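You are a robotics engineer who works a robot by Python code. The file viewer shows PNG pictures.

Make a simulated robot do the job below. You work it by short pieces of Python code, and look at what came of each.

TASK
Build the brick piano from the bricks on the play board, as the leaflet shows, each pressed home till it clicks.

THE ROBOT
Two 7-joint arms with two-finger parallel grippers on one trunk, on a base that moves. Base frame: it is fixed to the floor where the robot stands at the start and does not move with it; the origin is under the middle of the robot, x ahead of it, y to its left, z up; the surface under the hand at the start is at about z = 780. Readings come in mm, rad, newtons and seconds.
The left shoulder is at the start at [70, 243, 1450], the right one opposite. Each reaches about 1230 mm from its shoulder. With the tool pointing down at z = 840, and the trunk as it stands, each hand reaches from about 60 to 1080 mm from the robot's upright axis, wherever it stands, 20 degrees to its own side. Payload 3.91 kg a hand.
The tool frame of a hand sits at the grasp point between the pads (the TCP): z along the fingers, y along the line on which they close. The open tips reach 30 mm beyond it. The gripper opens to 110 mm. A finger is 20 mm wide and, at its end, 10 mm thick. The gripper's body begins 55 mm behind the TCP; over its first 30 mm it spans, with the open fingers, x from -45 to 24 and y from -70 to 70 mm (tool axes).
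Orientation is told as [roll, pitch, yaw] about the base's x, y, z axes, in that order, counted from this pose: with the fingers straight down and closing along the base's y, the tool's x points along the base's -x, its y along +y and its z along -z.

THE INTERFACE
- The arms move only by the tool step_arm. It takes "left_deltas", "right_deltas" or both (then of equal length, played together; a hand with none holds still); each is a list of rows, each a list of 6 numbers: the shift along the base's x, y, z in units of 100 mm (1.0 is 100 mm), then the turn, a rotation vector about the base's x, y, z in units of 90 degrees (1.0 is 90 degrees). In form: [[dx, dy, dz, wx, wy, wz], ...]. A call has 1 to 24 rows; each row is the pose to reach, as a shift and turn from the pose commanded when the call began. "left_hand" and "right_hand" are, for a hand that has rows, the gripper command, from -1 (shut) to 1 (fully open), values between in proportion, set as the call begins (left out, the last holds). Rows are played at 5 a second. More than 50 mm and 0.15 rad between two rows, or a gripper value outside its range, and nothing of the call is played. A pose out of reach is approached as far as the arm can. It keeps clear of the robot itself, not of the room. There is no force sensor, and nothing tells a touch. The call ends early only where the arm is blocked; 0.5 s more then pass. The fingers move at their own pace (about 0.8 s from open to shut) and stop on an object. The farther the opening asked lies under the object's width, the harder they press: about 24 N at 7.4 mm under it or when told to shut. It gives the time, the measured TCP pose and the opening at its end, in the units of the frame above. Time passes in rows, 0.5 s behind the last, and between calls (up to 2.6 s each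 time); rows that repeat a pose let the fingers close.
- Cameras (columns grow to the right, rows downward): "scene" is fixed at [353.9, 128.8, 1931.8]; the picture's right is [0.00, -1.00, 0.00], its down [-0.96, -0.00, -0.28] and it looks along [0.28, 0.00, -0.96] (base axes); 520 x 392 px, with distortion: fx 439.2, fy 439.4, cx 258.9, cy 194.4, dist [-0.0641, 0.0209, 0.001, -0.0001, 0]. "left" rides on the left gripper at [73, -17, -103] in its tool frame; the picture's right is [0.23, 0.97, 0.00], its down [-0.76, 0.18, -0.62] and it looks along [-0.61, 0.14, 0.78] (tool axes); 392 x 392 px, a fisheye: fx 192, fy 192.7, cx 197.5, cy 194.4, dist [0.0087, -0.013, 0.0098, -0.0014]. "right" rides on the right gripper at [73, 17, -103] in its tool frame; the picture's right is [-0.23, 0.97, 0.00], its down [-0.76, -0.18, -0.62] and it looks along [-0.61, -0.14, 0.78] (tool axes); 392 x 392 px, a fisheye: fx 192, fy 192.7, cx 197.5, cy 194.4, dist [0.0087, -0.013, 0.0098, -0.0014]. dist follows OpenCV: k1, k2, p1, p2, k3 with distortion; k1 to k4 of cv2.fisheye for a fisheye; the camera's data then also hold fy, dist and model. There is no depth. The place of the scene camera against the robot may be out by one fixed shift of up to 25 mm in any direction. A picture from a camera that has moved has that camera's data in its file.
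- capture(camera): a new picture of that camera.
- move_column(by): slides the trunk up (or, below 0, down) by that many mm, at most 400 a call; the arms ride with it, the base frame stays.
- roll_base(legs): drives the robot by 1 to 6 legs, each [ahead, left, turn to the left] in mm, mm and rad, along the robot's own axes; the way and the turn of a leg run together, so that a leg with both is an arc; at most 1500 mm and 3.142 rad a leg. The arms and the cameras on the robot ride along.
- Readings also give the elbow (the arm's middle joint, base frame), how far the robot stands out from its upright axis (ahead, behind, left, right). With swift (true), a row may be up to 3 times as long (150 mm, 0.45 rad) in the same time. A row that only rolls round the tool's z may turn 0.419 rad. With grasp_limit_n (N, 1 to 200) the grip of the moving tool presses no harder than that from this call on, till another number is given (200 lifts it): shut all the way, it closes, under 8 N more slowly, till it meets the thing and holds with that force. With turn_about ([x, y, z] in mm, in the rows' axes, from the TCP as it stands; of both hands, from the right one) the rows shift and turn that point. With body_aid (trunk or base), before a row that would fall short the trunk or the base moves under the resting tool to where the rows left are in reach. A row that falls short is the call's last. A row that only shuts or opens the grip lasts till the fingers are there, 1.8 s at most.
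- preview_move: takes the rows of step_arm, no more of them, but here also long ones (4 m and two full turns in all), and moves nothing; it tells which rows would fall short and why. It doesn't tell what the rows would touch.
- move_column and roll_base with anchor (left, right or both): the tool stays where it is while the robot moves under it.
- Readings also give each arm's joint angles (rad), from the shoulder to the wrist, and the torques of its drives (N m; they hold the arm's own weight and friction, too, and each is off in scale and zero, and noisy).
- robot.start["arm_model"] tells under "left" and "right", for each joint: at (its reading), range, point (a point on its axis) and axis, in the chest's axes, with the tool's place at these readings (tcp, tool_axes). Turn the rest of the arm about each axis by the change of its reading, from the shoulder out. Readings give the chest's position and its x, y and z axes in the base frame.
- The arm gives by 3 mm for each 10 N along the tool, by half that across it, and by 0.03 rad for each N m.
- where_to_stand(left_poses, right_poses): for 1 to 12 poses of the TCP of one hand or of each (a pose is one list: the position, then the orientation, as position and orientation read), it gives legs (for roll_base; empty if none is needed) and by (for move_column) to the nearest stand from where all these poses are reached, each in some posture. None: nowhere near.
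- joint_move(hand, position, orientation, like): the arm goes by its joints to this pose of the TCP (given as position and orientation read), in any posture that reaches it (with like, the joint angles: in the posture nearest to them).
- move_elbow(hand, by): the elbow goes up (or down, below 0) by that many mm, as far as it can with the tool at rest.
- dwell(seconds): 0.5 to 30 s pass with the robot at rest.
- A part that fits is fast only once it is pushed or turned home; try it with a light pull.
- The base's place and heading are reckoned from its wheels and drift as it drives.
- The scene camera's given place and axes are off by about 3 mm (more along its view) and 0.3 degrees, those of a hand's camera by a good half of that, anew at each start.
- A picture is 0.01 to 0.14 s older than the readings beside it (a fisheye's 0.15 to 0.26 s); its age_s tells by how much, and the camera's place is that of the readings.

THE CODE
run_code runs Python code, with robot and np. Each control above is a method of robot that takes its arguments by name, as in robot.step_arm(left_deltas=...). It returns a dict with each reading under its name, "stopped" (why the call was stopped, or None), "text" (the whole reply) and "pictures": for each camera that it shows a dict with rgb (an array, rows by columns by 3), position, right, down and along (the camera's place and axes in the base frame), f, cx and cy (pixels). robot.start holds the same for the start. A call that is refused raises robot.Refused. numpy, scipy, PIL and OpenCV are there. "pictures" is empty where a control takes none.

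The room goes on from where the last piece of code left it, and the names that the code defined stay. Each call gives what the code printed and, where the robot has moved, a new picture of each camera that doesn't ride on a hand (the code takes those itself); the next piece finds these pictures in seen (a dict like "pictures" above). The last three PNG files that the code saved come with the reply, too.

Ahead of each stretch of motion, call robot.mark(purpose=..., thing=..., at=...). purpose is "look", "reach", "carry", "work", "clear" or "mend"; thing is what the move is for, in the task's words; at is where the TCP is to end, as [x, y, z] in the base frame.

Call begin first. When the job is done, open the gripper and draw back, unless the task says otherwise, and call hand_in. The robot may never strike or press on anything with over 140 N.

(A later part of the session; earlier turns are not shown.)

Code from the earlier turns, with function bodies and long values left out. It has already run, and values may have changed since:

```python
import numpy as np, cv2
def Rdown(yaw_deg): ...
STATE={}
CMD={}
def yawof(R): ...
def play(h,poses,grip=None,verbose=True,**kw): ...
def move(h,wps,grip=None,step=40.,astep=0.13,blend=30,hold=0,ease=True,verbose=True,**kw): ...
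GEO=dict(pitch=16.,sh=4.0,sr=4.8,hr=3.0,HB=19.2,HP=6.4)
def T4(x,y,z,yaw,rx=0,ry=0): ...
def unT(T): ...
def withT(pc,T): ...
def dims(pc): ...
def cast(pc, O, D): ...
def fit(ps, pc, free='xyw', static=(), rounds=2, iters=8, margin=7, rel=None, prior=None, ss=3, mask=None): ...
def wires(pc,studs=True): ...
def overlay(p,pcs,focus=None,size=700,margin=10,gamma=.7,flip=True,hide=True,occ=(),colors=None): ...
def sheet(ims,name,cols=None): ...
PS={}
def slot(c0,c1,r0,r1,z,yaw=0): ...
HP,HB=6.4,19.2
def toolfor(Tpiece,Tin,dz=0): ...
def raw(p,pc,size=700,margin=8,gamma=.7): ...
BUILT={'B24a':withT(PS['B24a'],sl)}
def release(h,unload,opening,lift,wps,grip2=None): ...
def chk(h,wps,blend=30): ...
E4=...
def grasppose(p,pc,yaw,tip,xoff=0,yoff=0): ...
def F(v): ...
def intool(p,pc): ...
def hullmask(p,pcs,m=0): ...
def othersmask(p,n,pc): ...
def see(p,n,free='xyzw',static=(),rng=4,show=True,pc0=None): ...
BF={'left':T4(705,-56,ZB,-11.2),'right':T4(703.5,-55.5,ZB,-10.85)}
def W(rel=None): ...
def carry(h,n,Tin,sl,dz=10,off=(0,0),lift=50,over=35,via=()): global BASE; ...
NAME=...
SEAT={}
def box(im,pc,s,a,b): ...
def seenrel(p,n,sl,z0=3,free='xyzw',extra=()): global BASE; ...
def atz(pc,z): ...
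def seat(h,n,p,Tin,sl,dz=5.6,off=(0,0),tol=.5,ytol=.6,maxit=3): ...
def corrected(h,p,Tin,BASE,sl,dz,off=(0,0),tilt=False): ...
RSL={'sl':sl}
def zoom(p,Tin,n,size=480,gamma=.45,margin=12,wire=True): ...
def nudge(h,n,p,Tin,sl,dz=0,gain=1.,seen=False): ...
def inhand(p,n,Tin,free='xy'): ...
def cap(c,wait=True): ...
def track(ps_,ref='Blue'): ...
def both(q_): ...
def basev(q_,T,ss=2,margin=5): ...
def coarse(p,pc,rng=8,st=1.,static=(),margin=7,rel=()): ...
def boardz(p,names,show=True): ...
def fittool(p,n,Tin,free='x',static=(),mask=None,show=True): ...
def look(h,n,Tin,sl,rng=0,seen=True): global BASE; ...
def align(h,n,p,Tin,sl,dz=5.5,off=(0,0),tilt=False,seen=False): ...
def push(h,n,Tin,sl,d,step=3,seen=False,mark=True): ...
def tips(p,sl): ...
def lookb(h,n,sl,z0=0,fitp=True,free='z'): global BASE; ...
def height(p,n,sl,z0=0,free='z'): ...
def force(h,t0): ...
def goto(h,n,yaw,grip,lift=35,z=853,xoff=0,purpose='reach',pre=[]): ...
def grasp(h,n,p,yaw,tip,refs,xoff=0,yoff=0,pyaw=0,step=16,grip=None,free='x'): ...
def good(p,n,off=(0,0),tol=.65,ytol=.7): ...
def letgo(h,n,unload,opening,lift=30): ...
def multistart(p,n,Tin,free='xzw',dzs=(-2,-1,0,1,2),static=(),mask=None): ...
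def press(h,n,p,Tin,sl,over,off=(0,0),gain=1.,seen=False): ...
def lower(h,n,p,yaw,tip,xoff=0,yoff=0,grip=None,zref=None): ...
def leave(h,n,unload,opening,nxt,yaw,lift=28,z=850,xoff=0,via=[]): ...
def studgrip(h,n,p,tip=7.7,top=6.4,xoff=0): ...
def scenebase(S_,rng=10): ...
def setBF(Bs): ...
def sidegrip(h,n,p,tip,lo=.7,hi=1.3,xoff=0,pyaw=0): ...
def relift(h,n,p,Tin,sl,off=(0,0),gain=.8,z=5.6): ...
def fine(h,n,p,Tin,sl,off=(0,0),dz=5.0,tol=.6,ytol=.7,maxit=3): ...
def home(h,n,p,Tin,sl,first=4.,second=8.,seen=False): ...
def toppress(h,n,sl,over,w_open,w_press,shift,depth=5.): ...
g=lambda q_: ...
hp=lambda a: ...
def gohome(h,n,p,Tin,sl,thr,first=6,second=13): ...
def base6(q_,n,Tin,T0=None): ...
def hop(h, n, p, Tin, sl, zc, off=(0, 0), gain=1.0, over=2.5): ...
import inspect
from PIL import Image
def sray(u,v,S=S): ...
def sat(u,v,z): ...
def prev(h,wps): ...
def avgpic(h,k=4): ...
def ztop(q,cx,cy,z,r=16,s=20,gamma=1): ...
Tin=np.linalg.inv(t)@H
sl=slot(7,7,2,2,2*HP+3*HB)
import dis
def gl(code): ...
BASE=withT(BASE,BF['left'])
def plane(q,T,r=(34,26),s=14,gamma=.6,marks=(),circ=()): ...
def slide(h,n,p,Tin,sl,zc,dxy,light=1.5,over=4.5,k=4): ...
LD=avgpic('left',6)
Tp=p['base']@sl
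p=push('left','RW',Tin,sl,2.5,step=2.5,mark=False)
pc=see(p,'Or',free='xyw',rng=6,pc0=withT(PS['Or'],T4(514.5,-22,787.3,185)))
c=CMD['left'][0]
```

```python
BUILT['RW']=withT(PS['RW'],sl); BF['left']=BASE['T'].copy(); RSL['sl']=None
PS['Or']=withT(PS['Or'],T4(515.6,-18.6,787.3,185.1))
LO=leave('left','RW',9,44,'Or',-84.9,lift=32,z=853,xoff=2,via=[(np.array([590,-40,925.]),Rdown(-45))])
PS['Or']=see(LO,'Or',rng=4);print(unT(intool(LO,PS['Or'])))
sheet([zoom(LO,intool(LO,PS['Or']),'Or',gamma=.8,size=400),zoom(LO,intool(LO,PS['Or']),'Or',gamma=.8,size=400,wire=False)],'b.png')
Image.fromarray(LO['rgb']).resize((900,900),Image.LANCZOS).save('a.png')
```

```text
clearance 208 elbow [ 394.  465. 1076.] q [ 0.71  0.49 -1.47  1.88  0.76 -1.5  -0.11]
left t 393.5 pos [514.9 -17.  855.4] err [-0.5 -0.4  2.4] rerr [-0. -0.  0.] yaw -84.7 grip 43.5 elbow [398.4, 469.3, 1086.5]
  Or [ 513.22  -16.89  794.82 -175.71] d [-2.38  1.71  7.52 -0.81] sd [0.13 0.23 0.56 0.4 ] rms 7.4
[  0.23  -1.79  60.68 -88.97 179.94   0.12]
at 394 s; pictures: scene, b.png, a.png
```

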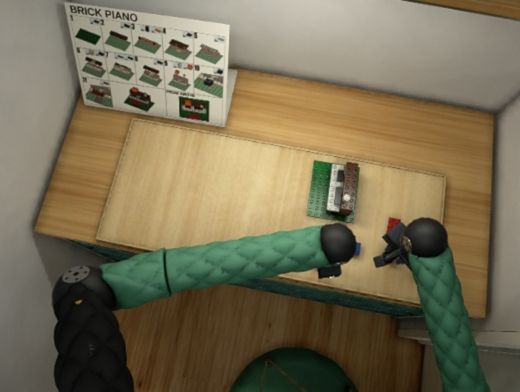

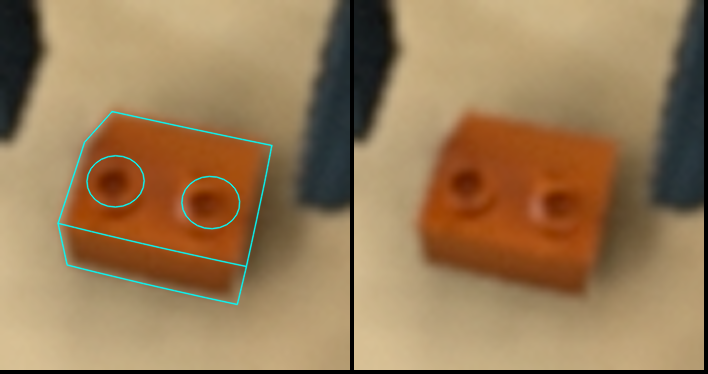

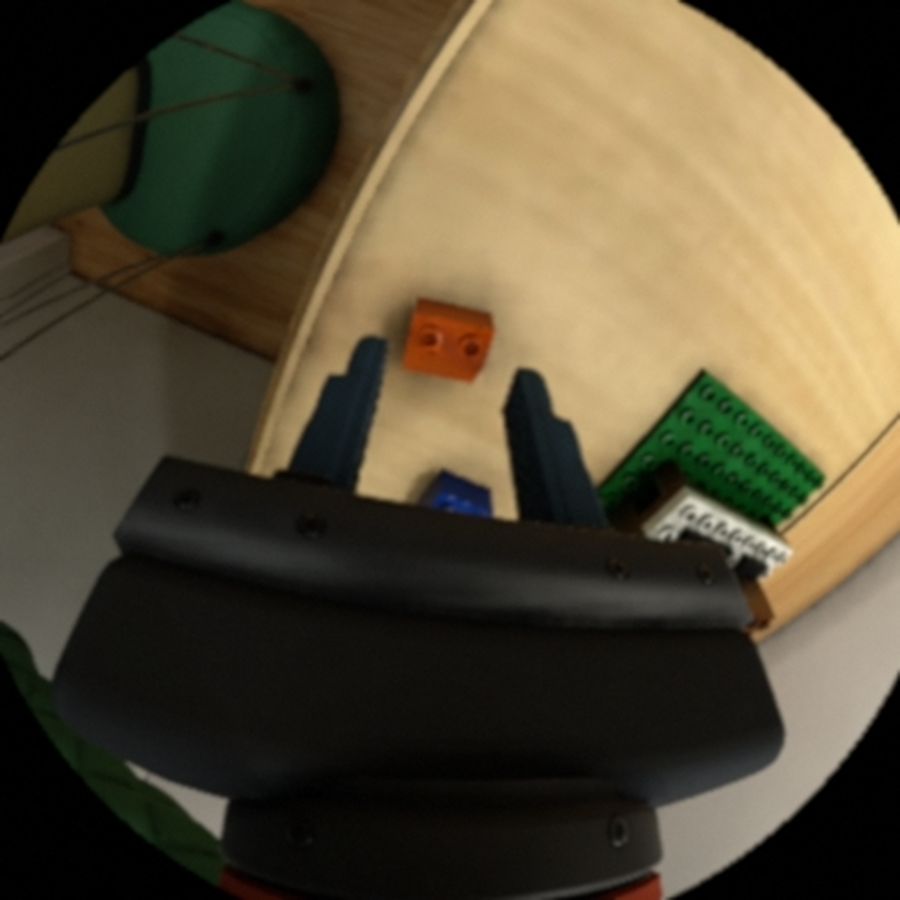

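```python
def basez(q,static=()):
    B=withT(BASE,BF[q['cam']]);rel=list(BUILT.values())
    B=coarse(q,B,static=list(static),rng=3,rel=rel)
    pc,x,sd,vs=fit(q,B,'xyzw',static=list(static),ss=2,rel=rel,iters=8,margin=5);print(' base',x[:4],sd[:4],'rms %.1f'%vs[0].rms);return pc
Bq=basez(LO)
LO2=avgpic('left',6)
pc=see(LO2,'Or',free='xyw',rng=3,pc0=withT(PS['Or'],T4(514,-20,787.3,185)));print(unT(intool(LO2,pc)))
sheet([zoom(LO2,intool(LO2,pc),'Or',gamma=.8,size=500),zoom(LO2,intool(LO2,pc),'Or',gamma=.8,size=500,wire=False)],'b.png')
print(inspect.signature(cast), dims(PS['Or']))
```

```text
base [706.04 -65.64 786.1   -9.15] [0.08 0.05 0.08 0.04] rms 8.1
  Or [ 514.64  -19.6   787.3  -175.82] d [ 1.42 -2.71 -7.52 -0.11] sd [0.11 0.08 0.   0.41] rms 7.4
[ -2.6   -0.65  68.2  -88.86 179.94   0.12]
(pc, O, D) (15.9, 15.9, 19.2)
at 394 s; pictures: b.png
```

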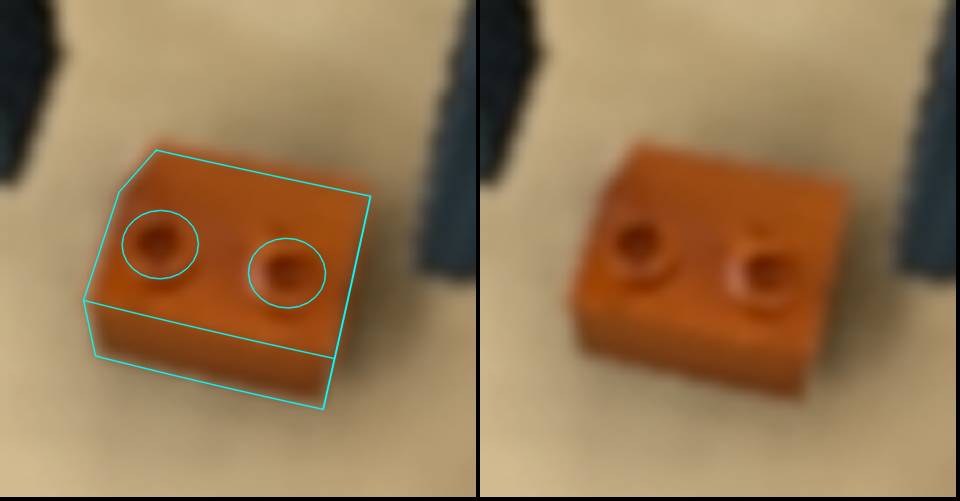

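```python
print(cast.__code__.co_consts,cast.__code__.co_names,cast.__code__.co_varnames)
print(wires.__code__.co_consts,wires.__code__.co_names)
dis.dis(cast)
```

```text
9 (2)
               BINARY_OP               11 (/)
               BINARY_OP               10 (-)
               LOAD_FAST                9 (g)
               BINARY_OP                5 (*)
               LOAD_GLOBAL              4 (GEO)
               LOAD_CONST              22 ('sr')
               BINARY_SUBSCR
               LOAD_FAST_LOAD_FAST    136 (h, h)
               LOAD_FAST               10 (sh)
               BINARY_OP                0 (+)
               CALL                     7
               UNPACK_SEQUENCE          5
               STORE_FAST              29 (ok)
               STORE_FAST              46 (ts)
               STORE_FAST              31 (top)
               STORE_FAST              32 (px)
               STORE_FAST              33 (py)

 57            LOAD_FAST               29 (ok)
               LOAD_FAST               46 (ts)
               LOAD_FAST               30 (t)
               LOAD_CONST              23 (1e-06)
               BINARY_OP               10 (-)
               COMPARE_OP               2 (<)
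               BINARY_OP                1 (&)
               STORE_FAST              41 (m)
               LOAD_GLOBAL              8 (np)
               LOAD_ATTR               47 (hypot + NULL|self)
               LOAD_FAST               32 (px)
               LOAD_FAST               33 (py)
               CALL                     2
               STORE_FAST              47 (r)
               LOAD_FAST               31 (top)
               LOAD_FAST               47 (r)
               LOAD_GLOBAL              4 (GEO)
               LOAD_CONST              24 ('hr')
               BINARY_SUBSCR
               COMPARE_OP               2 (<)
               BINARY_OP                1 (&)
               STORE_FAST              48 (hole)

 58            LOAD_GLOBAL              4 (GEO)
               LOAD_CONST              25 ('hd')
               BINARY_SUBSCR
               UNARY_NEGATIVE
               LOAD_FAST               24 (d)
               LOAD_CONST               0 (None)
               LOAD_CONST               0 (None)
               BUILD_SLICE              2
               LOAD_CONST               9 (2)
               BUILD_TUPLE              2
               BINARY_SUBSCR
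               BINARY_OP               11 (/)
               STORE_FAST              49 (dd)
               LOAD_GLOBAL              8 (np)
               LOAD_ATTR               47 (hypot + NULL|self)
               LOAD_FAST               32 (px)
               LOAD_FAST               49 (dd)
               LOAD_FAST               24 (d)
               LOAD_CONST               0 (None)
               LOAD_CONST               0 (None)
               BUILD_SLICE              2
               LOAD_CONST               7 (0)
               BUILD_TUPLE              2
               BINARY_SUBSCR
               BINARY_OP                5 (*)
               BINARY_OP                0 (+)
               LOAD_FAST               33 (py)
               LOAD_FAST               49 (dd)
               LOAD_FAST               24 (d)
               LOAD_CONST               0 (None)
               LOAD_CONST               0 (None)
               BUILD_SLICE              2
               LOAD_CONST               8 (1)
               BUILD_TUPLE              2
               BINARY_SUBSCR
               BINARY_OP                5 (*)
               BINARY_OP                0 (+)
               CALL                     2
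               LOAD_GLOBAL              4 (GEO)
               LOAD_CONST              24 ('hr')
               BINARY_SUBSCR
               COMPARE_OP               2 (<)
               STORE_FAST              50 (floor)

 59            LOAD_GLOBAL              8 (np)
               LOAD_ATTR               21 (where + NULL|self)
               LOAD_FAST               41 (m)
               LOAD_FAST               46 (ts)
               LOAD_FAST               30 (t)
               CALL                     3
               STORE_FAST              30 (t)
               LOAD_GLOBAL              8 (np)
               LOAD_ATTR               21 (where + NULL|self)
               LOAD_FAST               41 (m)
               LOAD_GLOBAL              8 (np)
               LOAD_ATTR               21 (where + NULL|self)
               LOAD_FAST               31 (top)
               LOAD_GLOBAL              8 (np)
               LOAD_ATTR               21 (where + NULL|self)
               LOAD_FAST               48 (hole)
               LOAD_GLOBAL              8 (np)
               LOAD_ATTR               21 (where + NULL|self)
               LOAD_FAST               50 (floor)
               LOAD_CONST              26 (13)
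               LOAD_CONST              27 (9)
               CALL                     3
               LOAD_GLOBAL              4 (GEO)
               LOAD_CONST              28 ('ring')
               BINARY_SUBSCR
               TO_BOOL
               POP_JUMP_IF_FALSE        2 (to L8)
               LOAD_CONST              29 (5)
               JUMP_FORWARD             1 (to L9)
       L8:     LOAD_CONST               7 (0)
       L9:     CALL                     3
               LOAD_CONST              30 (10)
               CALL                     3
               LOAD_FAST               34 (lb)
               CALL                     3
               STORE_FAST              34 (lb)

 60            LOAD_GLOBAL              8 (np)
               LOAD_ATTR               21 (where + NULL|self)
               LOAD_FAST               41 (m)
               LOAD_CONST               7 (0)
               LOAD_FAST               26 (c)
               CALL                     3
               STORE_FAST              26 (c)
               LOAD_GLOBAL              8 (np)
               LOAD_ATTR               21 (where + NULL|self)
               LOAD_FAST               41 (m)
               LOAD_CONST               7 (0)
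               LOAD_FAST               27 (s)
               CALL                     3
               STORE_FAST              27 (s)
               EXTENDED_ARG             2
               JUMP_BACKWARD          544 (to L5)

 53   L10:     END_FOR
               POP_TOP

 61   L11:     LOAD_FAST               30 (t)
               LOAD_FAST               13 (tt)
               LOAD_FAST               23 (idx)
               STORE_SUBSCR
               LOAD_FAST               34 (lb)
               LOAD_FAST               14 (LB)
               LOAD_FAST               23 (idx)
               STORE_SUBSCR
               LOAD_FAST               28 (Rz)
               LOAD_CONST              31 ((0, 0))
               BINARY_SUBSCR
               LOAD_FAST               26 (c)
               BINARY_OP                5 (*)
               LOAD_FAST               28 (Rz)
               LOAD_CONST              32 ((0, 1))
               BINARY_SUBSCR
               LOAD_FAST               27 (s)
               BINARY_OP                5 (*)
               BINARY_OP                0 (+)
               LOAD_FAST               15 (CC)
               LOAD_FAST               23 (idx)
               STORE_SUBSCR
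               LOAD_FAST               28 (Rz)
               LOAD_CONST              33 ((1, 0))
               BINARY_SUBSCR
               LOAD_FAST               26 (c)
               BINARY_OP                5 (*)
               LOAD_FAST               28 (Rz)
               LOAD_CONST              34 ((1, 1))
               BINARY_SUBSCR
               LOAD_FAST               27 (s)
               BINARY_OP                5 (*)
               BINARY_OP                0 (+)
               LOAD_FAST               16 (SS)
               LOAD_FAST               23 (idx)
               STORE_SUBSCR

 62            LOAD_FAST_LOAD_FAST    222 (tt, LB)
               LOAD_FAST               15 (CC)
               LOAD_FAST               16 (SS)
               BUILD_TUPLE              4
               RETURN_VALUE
at 394 s; pictures: none, as the robot has not moved
```

```python
print(GEO);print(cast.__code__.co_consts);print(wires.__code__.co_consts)
```

```text
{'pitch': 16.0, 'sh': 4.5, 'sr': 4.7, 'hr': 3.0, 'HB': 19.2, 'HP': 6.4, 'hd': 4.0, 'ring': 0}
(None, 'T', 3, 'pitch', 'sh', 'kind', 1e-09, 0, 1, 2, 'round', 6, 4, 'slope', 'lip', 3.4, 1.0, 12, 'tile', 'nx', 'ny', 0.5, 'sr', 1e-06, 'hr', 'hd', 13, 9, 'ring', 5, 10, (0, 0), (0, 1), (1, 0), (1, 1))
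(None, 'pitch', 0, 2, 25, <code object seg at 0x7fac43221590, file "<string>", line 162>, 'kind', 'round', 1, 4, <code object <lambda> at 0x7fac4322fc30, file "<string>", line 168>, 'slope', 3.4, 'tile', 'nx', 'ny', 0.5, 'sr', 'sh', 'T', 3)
at 394 s; pictures: none, as the robot has not moved
```

```python
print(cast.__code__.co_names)
_cc=cast.__code__.co_consts;_wc=wires.__code__.co_consts
def setlip(v):
    cast.__code__=cast.__code__.replace(co_consts=tuple(v if (isinstance(a,float) and a==3.4) else a for a in _cc))
    wires.__code__=wires.__code__.replace(co_consts=tuple(v if (isinstance(a,float) and a==3.4) else a for a in _wc))
print(PS['Or'].get('lip'))
for lip in (3.4,4.5,5.5,6.4,7.5):
    setlip(lip);print(lip)
    pc=see(LO2,'Or',free='xyw',rng=0,pc0=withT(PS['Or'],T4(514.6,-19.6,786.8,185)))
    pc=see(LO2,'Or',free='xyzw',rng=0,pc0=pc)
    pc=see(E4,'Or',free='xyw',rng=2,pc0=withT(PS['Or'],T4(514.6,-20.6,786.8,185)))
```

```text
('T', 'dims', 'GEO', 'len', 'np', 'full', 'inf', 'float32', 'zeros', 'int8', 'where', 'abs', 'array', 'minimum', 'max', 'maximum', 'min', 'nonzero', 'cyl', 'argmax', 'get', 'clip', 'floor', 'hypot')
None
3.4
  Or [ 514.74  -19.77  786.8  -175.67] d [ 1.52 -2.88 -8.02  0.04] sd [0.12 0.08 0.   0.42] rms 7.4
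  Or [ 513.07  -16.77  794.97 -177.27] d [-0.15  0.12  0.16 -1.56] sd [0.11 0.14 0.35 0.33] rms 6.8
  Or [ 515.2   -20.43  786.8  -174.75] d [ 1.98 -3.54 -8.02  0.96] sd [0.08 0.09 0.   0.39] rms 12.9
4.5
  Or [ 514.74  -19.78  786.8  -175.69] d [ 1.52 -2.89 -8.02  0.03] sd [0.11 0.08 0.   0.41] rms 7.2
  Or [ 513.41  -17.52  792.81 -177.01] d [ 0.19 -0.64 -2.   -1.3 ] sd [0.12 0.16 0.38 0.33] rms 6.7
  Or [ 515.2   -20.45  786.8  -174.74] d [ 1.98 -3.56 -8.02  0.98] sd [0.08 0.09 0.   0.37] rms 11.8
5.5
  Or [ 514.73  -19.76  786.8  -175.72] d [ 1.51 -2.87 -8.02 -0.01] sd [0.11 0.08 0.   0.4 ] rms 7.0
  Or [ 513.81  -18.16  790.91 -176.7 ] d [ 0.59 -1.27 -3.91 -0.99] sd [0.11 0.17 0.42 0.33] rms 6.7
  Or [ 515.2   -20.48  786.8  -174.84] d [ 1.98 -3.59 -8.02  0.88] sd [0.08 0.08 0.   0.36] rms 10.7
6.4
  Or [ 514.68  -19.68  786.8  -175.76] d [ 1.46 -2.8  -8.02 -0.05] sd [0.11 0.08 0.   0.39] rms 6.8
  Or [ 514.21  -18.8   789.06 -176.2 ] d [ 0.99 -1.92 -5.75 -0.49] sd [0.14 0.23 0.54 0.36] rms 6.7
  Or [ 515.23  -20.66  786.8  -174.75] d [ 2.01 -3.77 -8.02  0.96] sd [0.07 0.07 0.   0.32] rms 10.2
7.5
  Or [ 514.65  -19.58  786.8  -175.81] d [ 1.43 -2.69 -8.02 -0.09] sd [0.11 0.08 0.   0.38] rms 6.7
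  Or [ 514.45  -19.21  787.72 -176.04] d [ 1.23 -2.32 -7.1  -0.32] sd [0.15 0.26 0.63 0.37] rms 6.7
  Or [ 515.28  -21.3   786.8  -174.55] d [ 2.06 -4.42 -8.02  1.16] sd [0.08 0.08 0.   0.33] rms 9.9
at 394 s; pictures: none, as the robot has not moved
```

```python
setlip(7.0)
PS['Or']=see(LO2,'Or',free='xyw',rng=0,pc0=withT(PS['Or'],T4(514.6,-19.6,786.8,184.8)))
h='left'
pt,Rt=grasppose(LO,PS['Or'],-85.2,9.3,2,0);print(pt)
robot.mark(purpose='reach',thing=NAME['Or'],at=F(pt))
dz=CMD[h][0][2]-pt[2]
move(h,[(pt+[0,0,min(dz*.7,20)],Rt),(pt,Rt)],step=14,blend=6)
move(h,[(pt,Rt)],grip=0)
p=cap(h);Lg=avgpic('left',6);Bq=basez(Lg);t=Lg['TT'];print(unT(t))
z=Bq['T'][2,3]
H=T4(0,0,z,yawof(t[:3,:3])-90);H[:2,3]=(t@[-2,0,t[2,3]-z,1])[:2]
Tin=np.linalg.inv(t)@H;Tin[1,3]=0;print(unT(Tin),unT(H))
Ta=fittool(Lg,'Or',Tin,'x');Tb=fittool(Lg,'Or',Ta,'xyzw')
sheet([zoom(Lg,Ta,'Or',gamma=.8,size=500),zoom(Lg,Ta,'Or',gamma=.8,size=500,wire=False)],'b.png')
```

```text
Or [ 514.67  -19.63  786.8  -175.75] d [ 1.45 -2.74 -8.02 -0.04] sd [0.11 0.08 0.   0.4 ] rms 6.8
[515.02 -17.34 823.6 ]
left t 395.2 pos [512.9 -17.1 825. ] err [-2.1  0.2  1.4] rerr [-0. -0.  0.] yaw -85.2 grip 43.5 elbow [389.5, 465.4, 1073.0]
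left t 396.4 pos [514.7 -17.3 824.7] err [-0.3  0.   1.1] rerr [0. 0. 0.] yaw -85.2 grip 30.7 elbow [389.5, 465.4, 1073.0]
 base [705.11 -65.51 787.15  -9.29] [0.08 0.06 0.08 0.04] rms 7.5
[ 514.6   -17.3   824.7    94.8  -180.      0.11]
[ -2.     0.    37.55 -90.   179.89   0.  ] [ 514.77  -19.37  787.15 -175.2     0.      0.  ]
 in tool [ -2.66   0.    37.55 -90.  ] sd [0.08 0.   0.   0.  ] rms 5.5
 in tool [ -2.53   0.11  37.28 -89.96] sd [0.31 0.17 0.62 0.51] rms 5.5
at 397 s; pictures: scene, b.png
```

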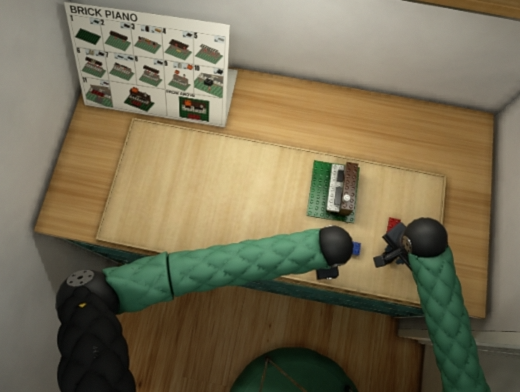

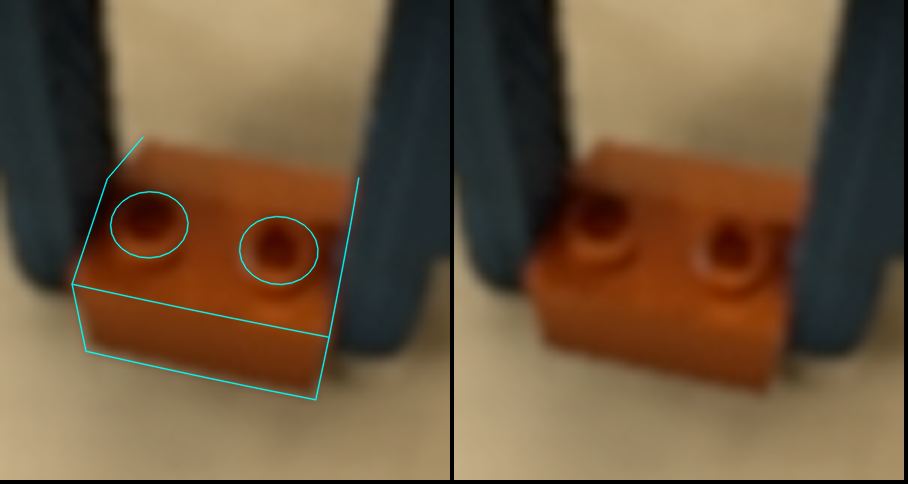

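```python
Tin=Ta.copy();Tin[0,3]=-2.8
sl=slot(2,3,1,2,2*HP+3*HB)
pt,Rt=toolfor(BF['left']@sl,Tin,8);print(pt,yawof(Rt))
p=carry('left','Or',Tin,sl,dz=7.5,lift=70,over=32,via=[(np.array([615,-15,940.]),Rdown(0))])
Image.fromarray(p['rgb']).resize((900,900),Image.LANCZOS).save('a.png')
```

```text
[ 731.38 -103.31  903.16] 81.12516261521549
 clearance 203 elbow [371. 232. 999.] q [ 0.54  0.03 -0.76  1.45  0.39 -1.83  2.19]
left t 403.5 pos [ 729.3 -106.2  905. ] err [-2.1 -2.9  2.3] rerr [ 0. -0. -0.] yaw 81.1 grip 30.7 elbow [368.2, 235.6, 1000.8]
 base [705.36 -64.38 786.65  -9.21] sd [0.04 0.05 0.09 0.04] rms 8.3
 hand-rel [-0.97 -1.07 10.21  0.28  0.11 -0.06]
 seen-rel [-1.1  -1.29 10.74  0.65] sd [0.1  0.24 0.39 0.31] rms 5.2
at 404 s; pictures: scene, a.png
```

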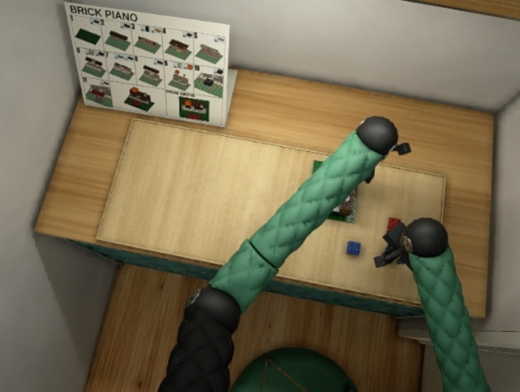

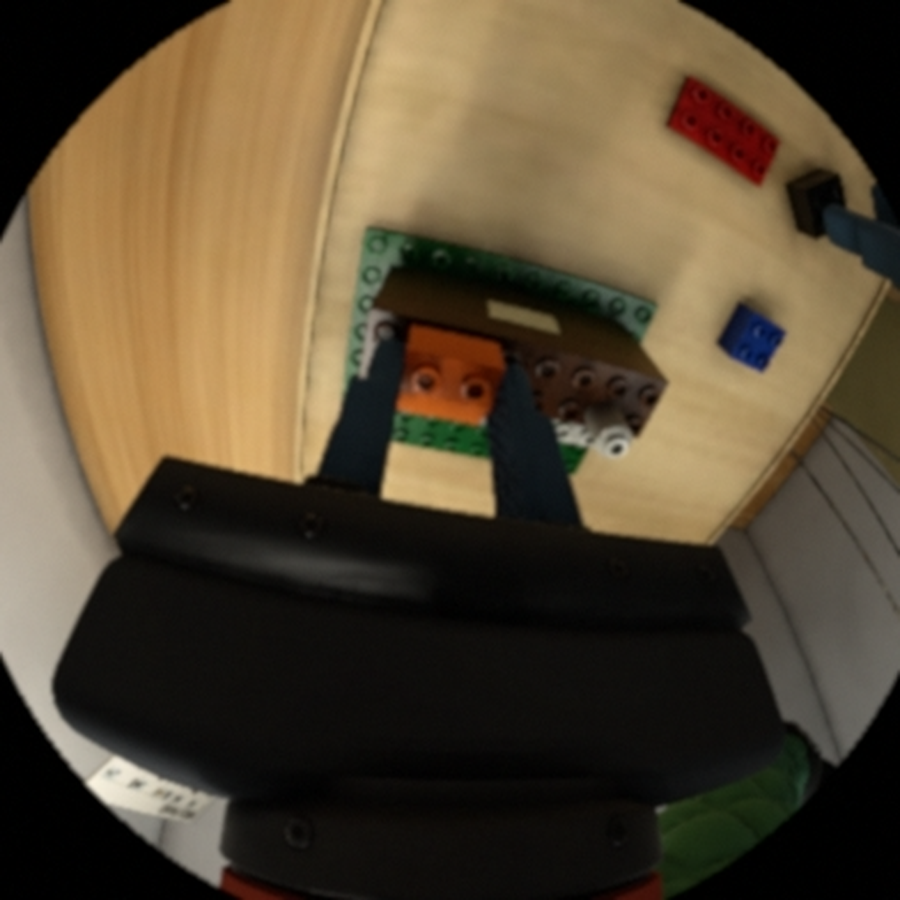

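```python
LD=avgpic('left',8)
Wd=[BASE]+W()
Ta=fittool(LD,'Or',Tin,'xy',static=Wd);Tb=fittool(LD,'Or',Tin,'xyzw',static=Wd)
Hh=withT(PS['Or'],LD['TT']@Tin)
Bb=withT(BUILT['B24b'],p['base']@BUILT['B24b']['T']);Bd=withT(BUILT['B24d'],p['base']@BUILT['B24d']['T']);Rw=withT(BUILT['RW'],p['base']@BUILT['RW']['T'])
sheet([overlay(LD,[Bb,Bd,Hh,Rw],size=1100,margin=5,gamma=.6)],'a.png')
oth=[withT(v,p['base']@v['T']) for k,v in BUILT.items() if k!='B24d']
for fr in ('xy','xyz'):
    pc,x,sd,vs=fit(LD,Bd,fr,static=[Hh,BASE]+oth);print(fr,unT(np.linalg.inv(Bd['T'])@pc['T'])[:4],sd[:4])
```

```text
in tool [ -2.85   0.13  37.55 -90.  ] sd [0.05 0.09 0.   0.  ] rms 5.3
 in tool [ -2.54   0.11  36.97 -90.35] sd [0.22 0.11 0.37 0.3 ] rms 5.3
xy [0.17 0.16 0.   0.  ] [0.06 0.07 0.   0.  ]
xyz [-0.18  0.31 -0.5   0.  ] [0.26 0.24 0.42 0.  ]
at 404 s; pictures: a.png
```

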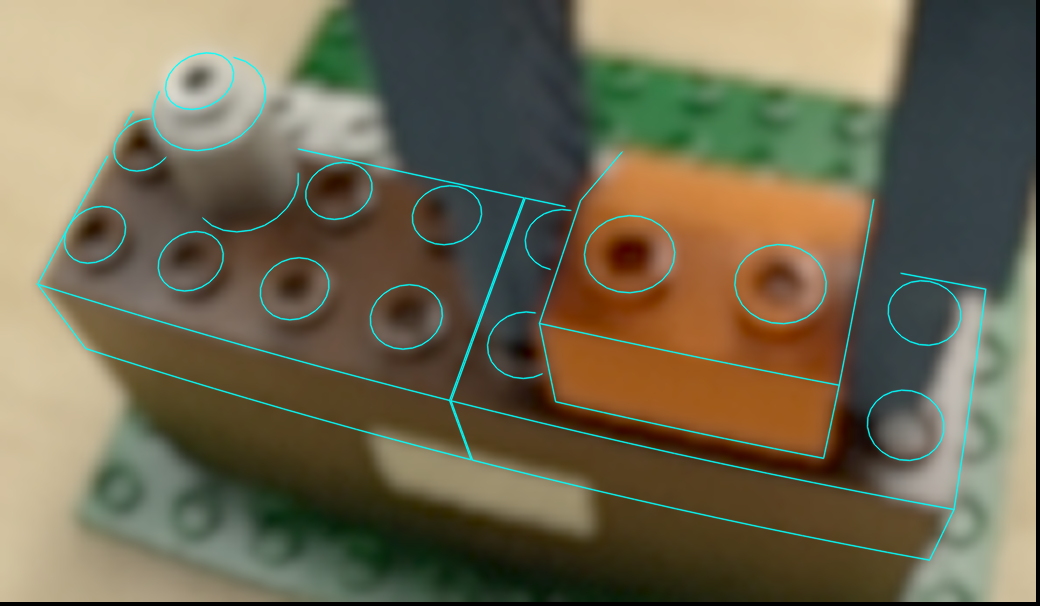

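```python
Tin[0,3]=-2.8;Tin[1,3]=.1
p=look('left','Or',Tin,sl,seen=False)
p=align('left','Or',p,Tin,sl,dz=5.0,off=(.1,.1));print(tips(p,sl)[:3],STATE['left_joint torques'])
```

```text
base [705.37 -64.41 786.71  -9.21] sd [0.04 0.05 0.08 0.04] rms 8.4
 hand-rel [-1.09 -1.05 10.15  0.28  0.11 -0.06]
 shift [ 1.34  0.94 -5.15]
left t 404.5 pos [ 731.1 -104.6  900.2] err [-1.6 -2.2  2.7] rerr [ 0. -0.  0.] yaw 81.1 grip 30.7 elbow [370.7, 235.1, 1001.1]
 base [705.53 -64.95 786.97  -9.1 ] sd [0.04 0.05 0.08 0.04] rms 8.3
 hand-rel [-0.55 -0.16  5.49  0.18  0.11 -0.06]
[-0.45 -2.99 13.03] [57.05, -14.31, 7.71, 15.44, 0.14, 0.17, -0.13]
at 405 s; pictures: scene
```

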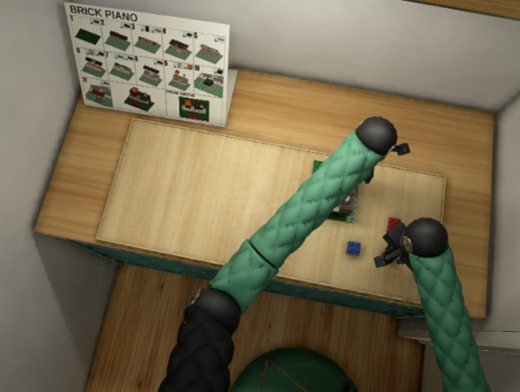

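```python
h='left';SEAT[h]=CMD[h][0]-[0,0,p['e'][2]]
d=(p['base']@sl)[:3,:3]@[0.5,0.2,0]
robot.mark(purpose='work',thing=NAME['Or'],at=F(SEAT[h]+d))
c0=CMD[h][0].copy()
play(h,[(c0+d+[0,0,-.7],CMD[h][1]),(c0+d+[0,0,-2.5],CMD[h][1]),(c0+d+[0,0,-5],CMD[h][1])])
p=look(h,'Or',Tin,sl,seen=True);print(tips(p,sl)[:3],STATE['left_joint torques'])
```

```text
left t 405.8 pos [ 730.3 -104.5  897.9] err [-3.  -2.3  5.4] rerr [ 0. -0.  0.] yaw 81.1 grip 30.7 elbow [370.6, 235.2, 998.6]
 base [704.37 -64.92 786.73  -9.08] sd [0.04 0.05 0.07 0.03] rms 8.5
 hand-rel [-0.13 -0.    3.23  0.16  0.   -0.06]
 seen-rel [-0.33  0.58  1.78  0.51] sd [0.1  0.27 0.44 0.29] rms 5.3
[-0.03 -2.82 10.77] [50.55, -9.99, 7.13, 11.19, -0.09, 0.15, -0.12]
at 406 s; pictures: scene
```

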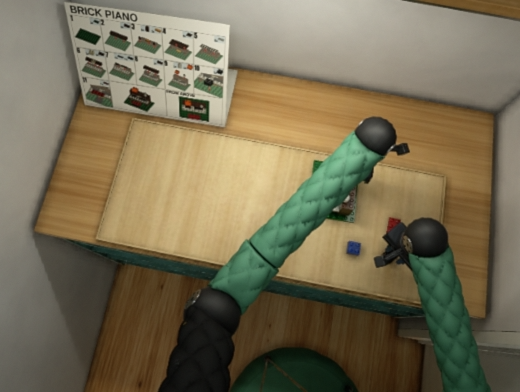

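```python
p=push('left','Or',Tin,sl,8,seen=True,mark=False);print(tips(p,sl)[:3],STATE['left_joint torques'])
LD=avgpic('left',4);Ta=fittool(LD,'Or',Tin,'z',static=[BASE]+W())
```

```text
left t 407.1 pos [ 731.1 -104.8  894.7] err [-2.2 -2.6 10.2] rerr [ 0. -0.  0.] yaw 81.1 grip 30.7 elbow [368.3, 233.4, 998.6]
 dF about 16 N
 base [705.06 -65.13 786.58  -9.03] sd [0.04 0.05 0.07 0.03] rms 8.5
 hand-rel [-0.13 -0.1   0.18  0.1   0.17 -0.06]
 seen-rel [-0.18  0.04 -0.6   0.16] sd [0.1  0.08 0.15 0.27] rms 5.5
[-0.03 -2.94  7.72] [38.54, -9.11, 3.03, 5.51, 0.21, 0.59, -0.14]
 in tool [ -2.8    0.1   37.96 -90.  ] sd [0.   0.   0.09 0.  ] rms 5.5
at 408 s; pictures: scene
```

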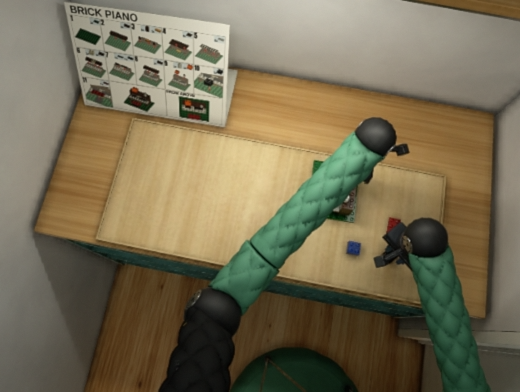

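```python
p=push('left','Or',Tin,sl,3.5,seen=True,mark=False);print(tips(p,sl)[:3],STATE['left_joint torques'])
LD=avgpic('left',6);Ta=fittool(LD,'Or',Tin,'z',static=[BASE]+W())
Hh=withT(PS['Or'],p['base']@sl)
Bb=withT(BUILT['B24b'],p['base']@BUILT['B24b']['T'])
sheet([overlay(LD,[Bb,Hh],size=600,margin=5,gamma=.6),raw(LD,Bb,size=600,margin=5,gamma=.6)],'a.png')
```

```text
left t 408.2 pos [ 731.2 -104.9  894.7] err [-2.1 -2.7 13.7] rerr [ 0.01 -0.    0.  ] yaw 81.1 grip 30.7 elbow [370.6, 233.8, 1000.5]
 dF about 9 N
 base [705.06 -65.18 786.67  -9.04] sd [0.04 0.05 0.07 0.03] rms 8.5
 hand-rel [ 0.01 -0.11  0.09  0.12  0.17  0.06]
 seen-rel [-0.02  0.   -0.59  0.  ] sd [0.1  0.08 0.16 0.28] rms 5.7
[ 0.13 -2.95  7.63] [33.77, -6.59, 2.33, 0.22, -0.07, 1.43, -0.22]
 in tool [ -2.8    0.1   37.95 -90.  ] sd [0.  0.  0.1 0. ] rms 5.6
at 409 s; pictures: scene, a.png
```

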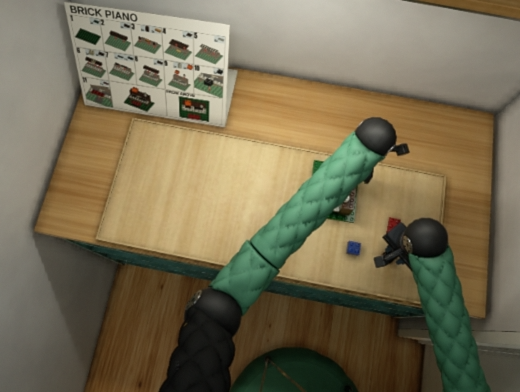

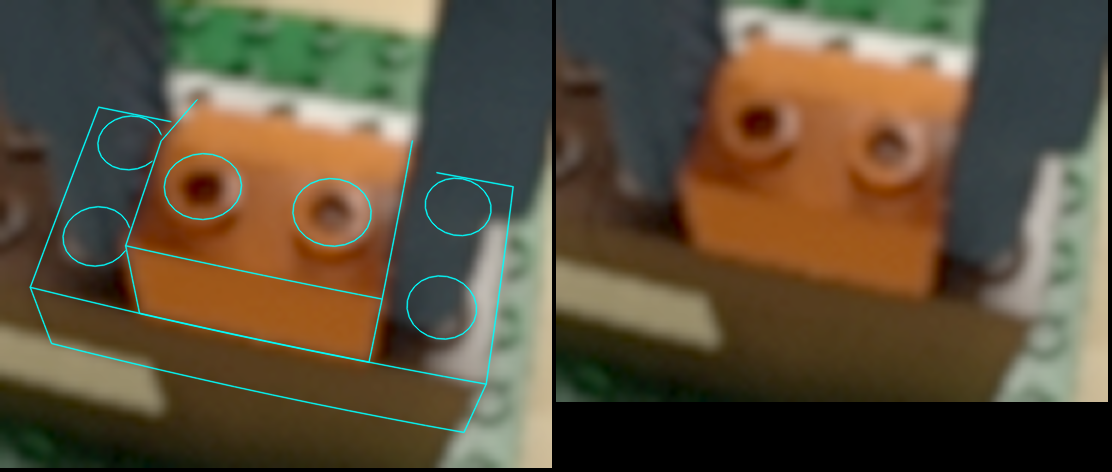

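```python
BUILT['Or']=withT(PS['Or'],sl); BF['left']=BASE['T'].copy()
h='left';tgt=np.array([590,260,960.])
wps=[(np.array([690,20,960.]),Rdown(50)),(tgt,Rdown(0))]
print(chk(h,[(CMD[h][0]+[0,0,45],None)]+wps))
robot.mark(purpose='clear',thing=NAME['Or'],at=F(tgt))
release(h,11.5,42,36,wps)
LE=cap('left');Image.fromarray(LE['rgb']).resize((900,900),Image.LANCZOS).save('a.png')
```

```text
clearance 80 elbow [ 251.  626. 1112.] q [ 0.42  0.84 -0.78  2.06  0.89 -1.69  0.88]
80.42827780821037
left t 414.4 pos [588.5 259.9 963.2] err [-1.5 -0.1  3.2] rerr [0. 0. 0.] yaw 0.1 grip 41.9 elbow [269.9, 647.3, 1150.2]
at 415 s; pictures: scene, a.png
```

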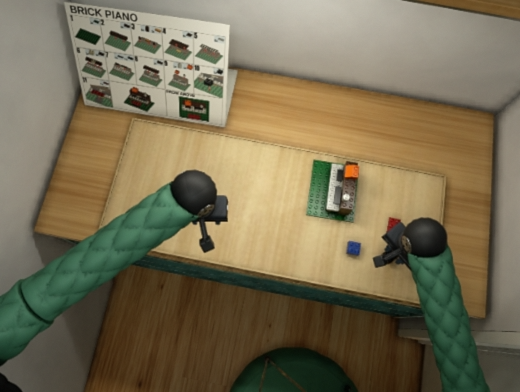

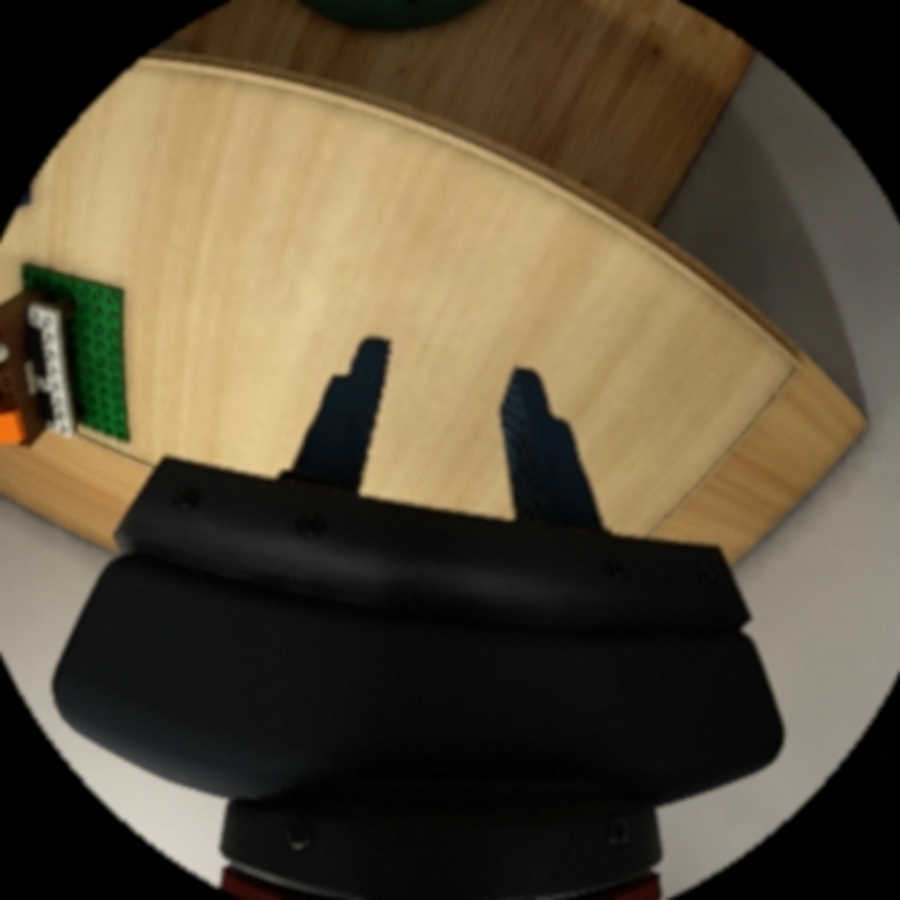

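```python
h='right'
RK=cap('right',wait=False);Bq=basez(RK);z=boardz(RK,'Red Blue')
PS['K22']=see(RK,'K22',free='xyw',rng=2,pc0=atz(PS['K22'],z))
yaw=unT(PS['K22']['T'])[3]
pt,Rt=grasppose(RK,PS['K22'],yaw,9.3,0,0);print(pt)
chk(h,[(pt,Rt)])
robot.mark(purpose='reach',thing=NAME['K22'],at=F(pt))
move(h,[(pt+[0,0,22],Rt),(pt,Rt)],step=10,blend=6,grip=46)
p=cap(h);z=boardz(p,'Red Blue');PS['K22']=see(p,'K22',free='xyw',rng=2,pc0=atz(PS['K22'],z));print(unT(intool(p,PS['K22'])))
sheet([zoom(p,intool(p,PS['K22']),'K22',gamma=.5,size=500),zoom(p,intool(p,PS['K22']),'K22',gamma=.5,size=500,wire=False)],'b.png')
```

```text
base [707.56 -63.85 784.81  -8.61] [0.1  0.05 0.12 0.04] rms 6.8
 board z [786.6 785.6] 786.01 tip est 38.89
  K22 [ 529.22 -202.69  786.01  -51.03] d [1.56 1.05 1.38 0.43] sd [0.05 0.06 0.   0.23] rms 5.3
[ 531.13 -201.74  823.41]
 clearance 108 elbow [  61. -345.  917.] q [-0.08  0.21 -0.24  1.97  0.19 -1.84  1.2 ]
right t 416.1 pos [ 529.9 -203.4  825.6] err [-1.2 -1.7  2.2] rerr [-0.  0.  0.] yaw -51.1 grip 45.8 elbow [54.1, -349.3, 919.8]
 board z [787.4 785.8] 786.34 tip est 9.46
  K22 [ 528.11 -203.88  786.34  -51.02] d [-1.11 -1.2   0.34  0.01] sd [0.05 0.06 0.   0.2 ] rms 5.6
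[   1.05   -1.57   39.46  179.97 -179.89   -0.11]
at 417 s; pictures: scene, b.png
```

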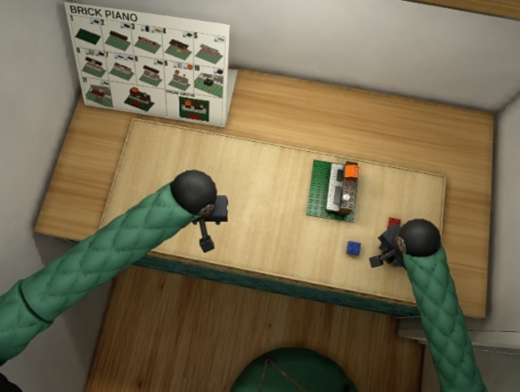

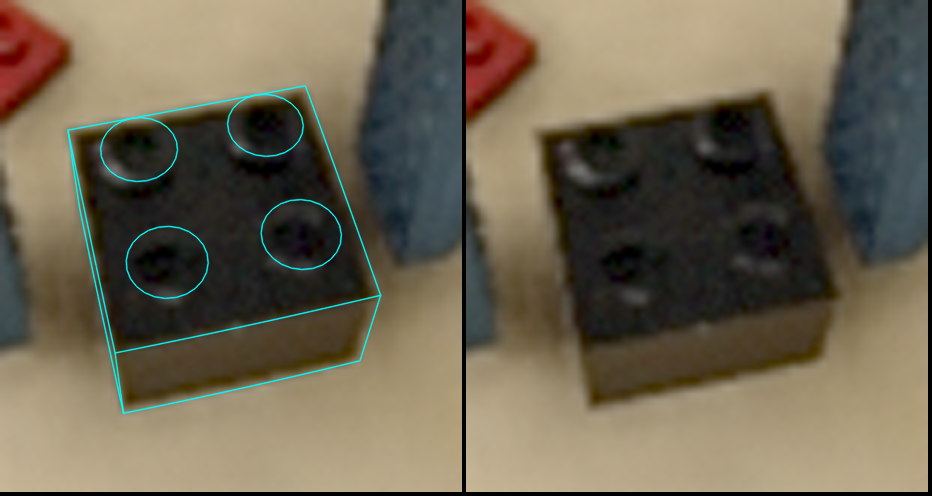

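```python
e=unT(intool(p,PS['K22']))
move(h,[(CMD[h][0],None)],grip=0)
p=cap(h);Rg=avgpic('right',4);z=boardz(Rg,'Red Blue');t=Rg['TT']
H=T4(0,0,z,yawof(t[:3,:3]));H[:2,3]=(t@[e[0],0,t[2,3]-z,1])[:2]
Tin=np.linalg.inv(t)@H;Tin[1,3]=0;print(unT(Tin))
m=othersmask(Rg,'K22',withT(PS['K22'],t@Tin))
Tin=fittool(Rg,'K22',Tin,'x',mask=m);fittool(Rg,'K22',Tin,'xyzw',mask=m)
sheet([zoom(Rg,Tin,'K22',gamma=.5,size=450),zoom(Rg,Tin,'K22',gamma=.5,size=450,wire=False)],'b.png')
sl=slot(4,5,6,7,HP,yaw=-90)
BF['right']=BF['left']@T4(0,0,0,.4)
pt,Rt=toolfor(BF['right']@sl,Tin,8);print(pt,yawof(Rt))
if 29<STATE['right_grip_width']<33 and abs(yawof(Rt)+98.7)<3:
    p=carry('right','K22',Tin,sl,dz=8,lift=50,over=40,via=[(np.array([590,-25,884.]),Rdown(-80))])
    Image.fromarray(p['rgb']).resize((900,900),Image.LANCZOS).save('a.png')
```

```text
right t 417.6 pos [ 529.8 -203.9  825.8] err [-1.3 -2.2  2.4] rerr [-0.01  0.    0.  ] yaw -50.9 grip 30.6 elbow [57.9, -345.4, 918.9]
 board z [788.  786.1] 786.72 tip est 9.08
[   1.05    0.     39.08  180.   -179.71   -0.11]
 in tool [  1.72   0.    39.08 180.  ] sd [0.04 0.   0.   0.  ] rms 4.3
 in tool [  0.77  -0.13  40.93 179.62] sd [0.12 0.11 0.21 0.23] rms 3.7
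[712.22 -19.38 840.16] -98.64435142509859
 clearance 108 elbow [ 229. -119.  946.] q [ 0.24 -0.22 -0.18  1.54 -0.17 -1.81  1.91]
right t 420.9 pos [710.8 -16.5 843.2] err [-1.4  2.9  3. ] rerr [-0. -0.  0.] yaw -98.5 grip 30.6 elbow [241.2, -177.4, 938.0]
 base [705.78 -64.13 786.22  -8.89] sd [0.02 0.02 0.03 0.02] rms 9.1
 hand-rel [-1.2  -2.19 11.09  0.4   0.57 -0.11]
 seen-rel [-0.34 -2.06  9.36  0.18] sd [0.39 0.48 1.11 0.78] rms 2.8
at 421 s; pictures: scene, b.png, a.png
```

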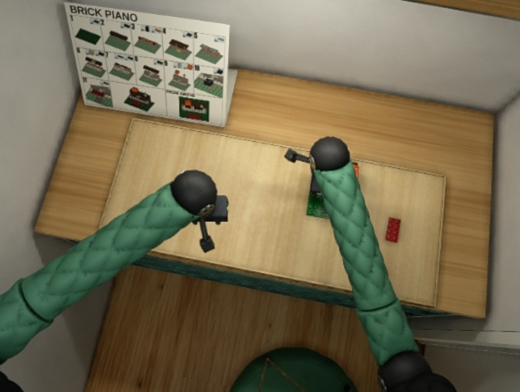

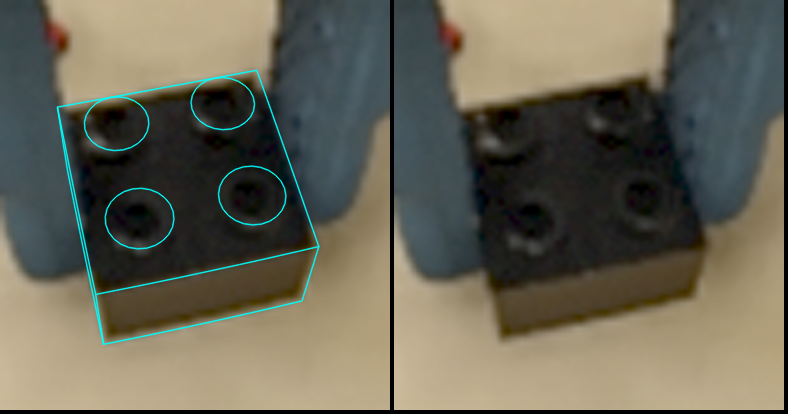

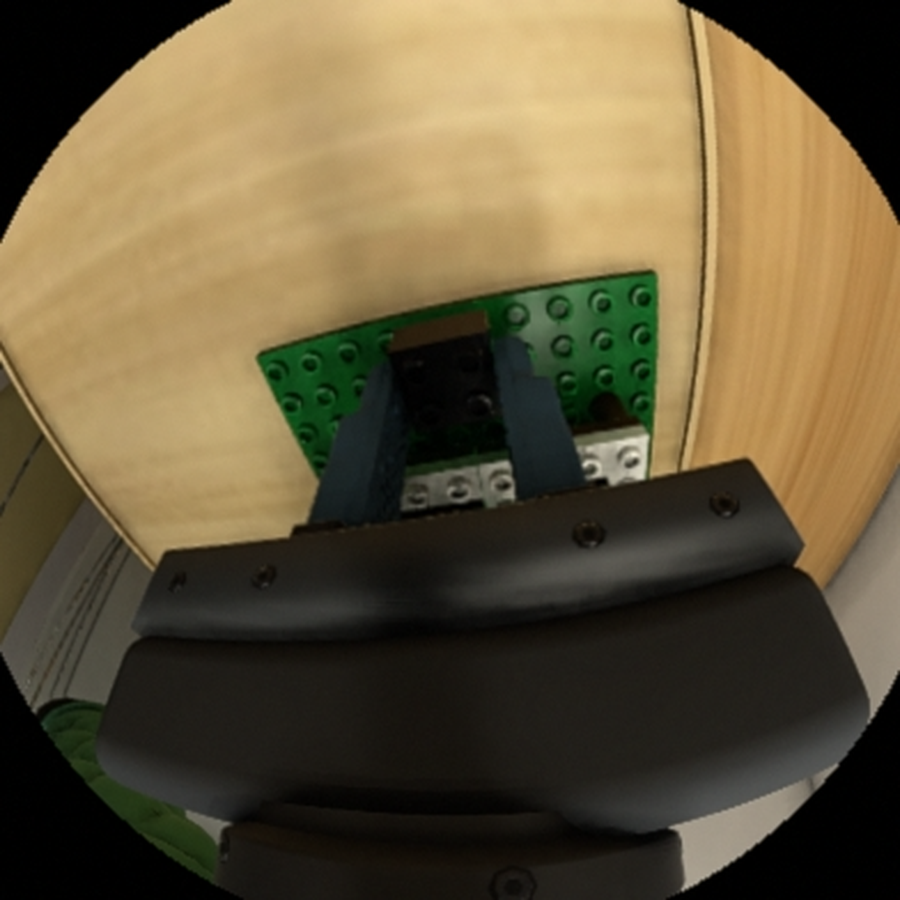

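```python
Tin[2,3]=39.6;Tin=fittool(Rg,'K22',Tin,'x',mask=m)
p=look('right','K22',Tin,sl,seen=False)
p=align('right','K22',p,Tin,sl,dz=5.0,off=(0,0));print(tips(p,sl)[:3],STATE['right_joint torques'])
```

```text
in tool [  1.5   0.   39.6 180. ] sd [0.04 0.   0.   0.  ] rms 4.1
 base [705.77 -64.12 786.21  -8.9 ] sd [0.02 0.02 0.04 0.02] rms 7.9
 hand-rel [-0.97 -2.18 10.58  0.41  0.57 -0.11]
 shift [ 2.   -1.29 -5.58]
right t 422.2 pos [712.3 -20.3 836.1] err [-1.9  0.4  1.5] rerr [-0.01 -0.    0.  ] yaw -99.0 grip 30.6 elbow [239.5, -176.8, 943.6]
 base [706.12 -65.12 785.78  -8.97] sd [0.02 0.02 0.04 0.02] rms 7.6
 hand-rel [ 1.42 -0.69  4.32 -0.04  0.57 -0.11]
[ 2.88 -0.74 13.93] [27.03, -0.61, -2.89, 11.75, -0.2, 0.56, -0.73]
at 423 s; pictures: scene
```

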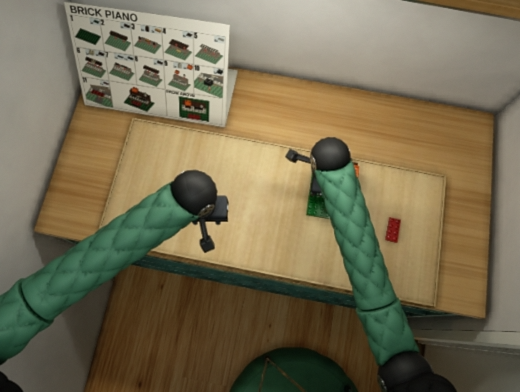

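```python
SEAT['right']=CMD['right'][0]-[0,0,p['e'][2]]
def slide(h,n,p,Tin,sl,zc,dxy,light=1.5,over=4.5,k=4,purpose='mend'):
    R=CMD[h][1];d=(p['base']@sl)[:3,:3]@[dxy[0],dxy[1],0];s=np.r_[CMD[h][0][:2],SEAT[h][2]+zc]
    robot.mark(purpose=purpose,thing=NAME[n],at=F(s+d))
    ps=[(s+d*(i+1)/k-[0,0,light*min(1,(i+1)/2)],R) for i in range(k)]+[(s+d-[0,0,(light+over)/2],R),(s+d-[0,0,over],R)]
    if CMD[h][0][2]<s[2]-light-1: ps=[(s-[0,0,light],R)]+ps
    play(h,ps)
    p=look(h,n,Tin,sl,seen=False);print(' tips',tips(p,sl)[:3],STATE[h+'_joint torques']);return p
p=slide('right','K22',p,Tin,sl,4.0,(-1.65,.8),light=1.0,over=4.5,purpose='work')
```

```text
right t 424.0 pos [713.8 -18.7 836.5] err [-1.5  0.5  6.7] rerr [-0. -0.  0.] yaw -98.9 grip 30.6 elbow [240.1, -182.9, 939.6]
 base [706.35 -63.94 786.23  -8.87] sd [0.02 0.02 0.03 0.02] rms 8.5
 hand-rel [ 0.66  0.57  4.28 -0.02  0.4   0.23]
 tips [ 2.18  0.55 13.87] [25.5, 0.58, -0.96, 10.36, -0.72, 0.68, -0.43]
at 425 s; pictures: scene
```

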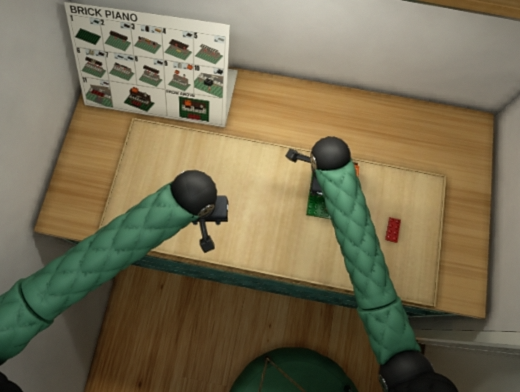

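```python
RD=avgpic('right',8)
Tp=p['base']@sl@T4(0,0,4.5,0)
cs=[(a,b,4.7) for a in(-8,8,24) for b in(-40,-24,24,40)]
im=plane(RD,Tp,r=(28,48),s=11,gamma=.6,marks=[(-15.9,-15.9),(-15.9,15.9),(-15.9,0),(-15.9,8),(-15.9,-8)],circ=cs);im.save('a.png')
fittool(RD,'K22',Tin,'xy',static=[BASE]+W());fittool(RD,'K22',Tin,'xyz',static=[BASE]+W());print(STATE['right_joint torques'])
```

```text
in tool [  1.35   0.11  39.6  180.  ] sd [0.17 0.39 0.   0.  ] rms 2.4
 in tool [  1.95   0.28  38.18 180.  ] sd [0.63 0.46 1.33 0.  ] rms 2.4
[25.5, 0.58, -0.96, 10.36, -0.72, 0.68, -0.43]
at 425 s; pictures: a.png
```

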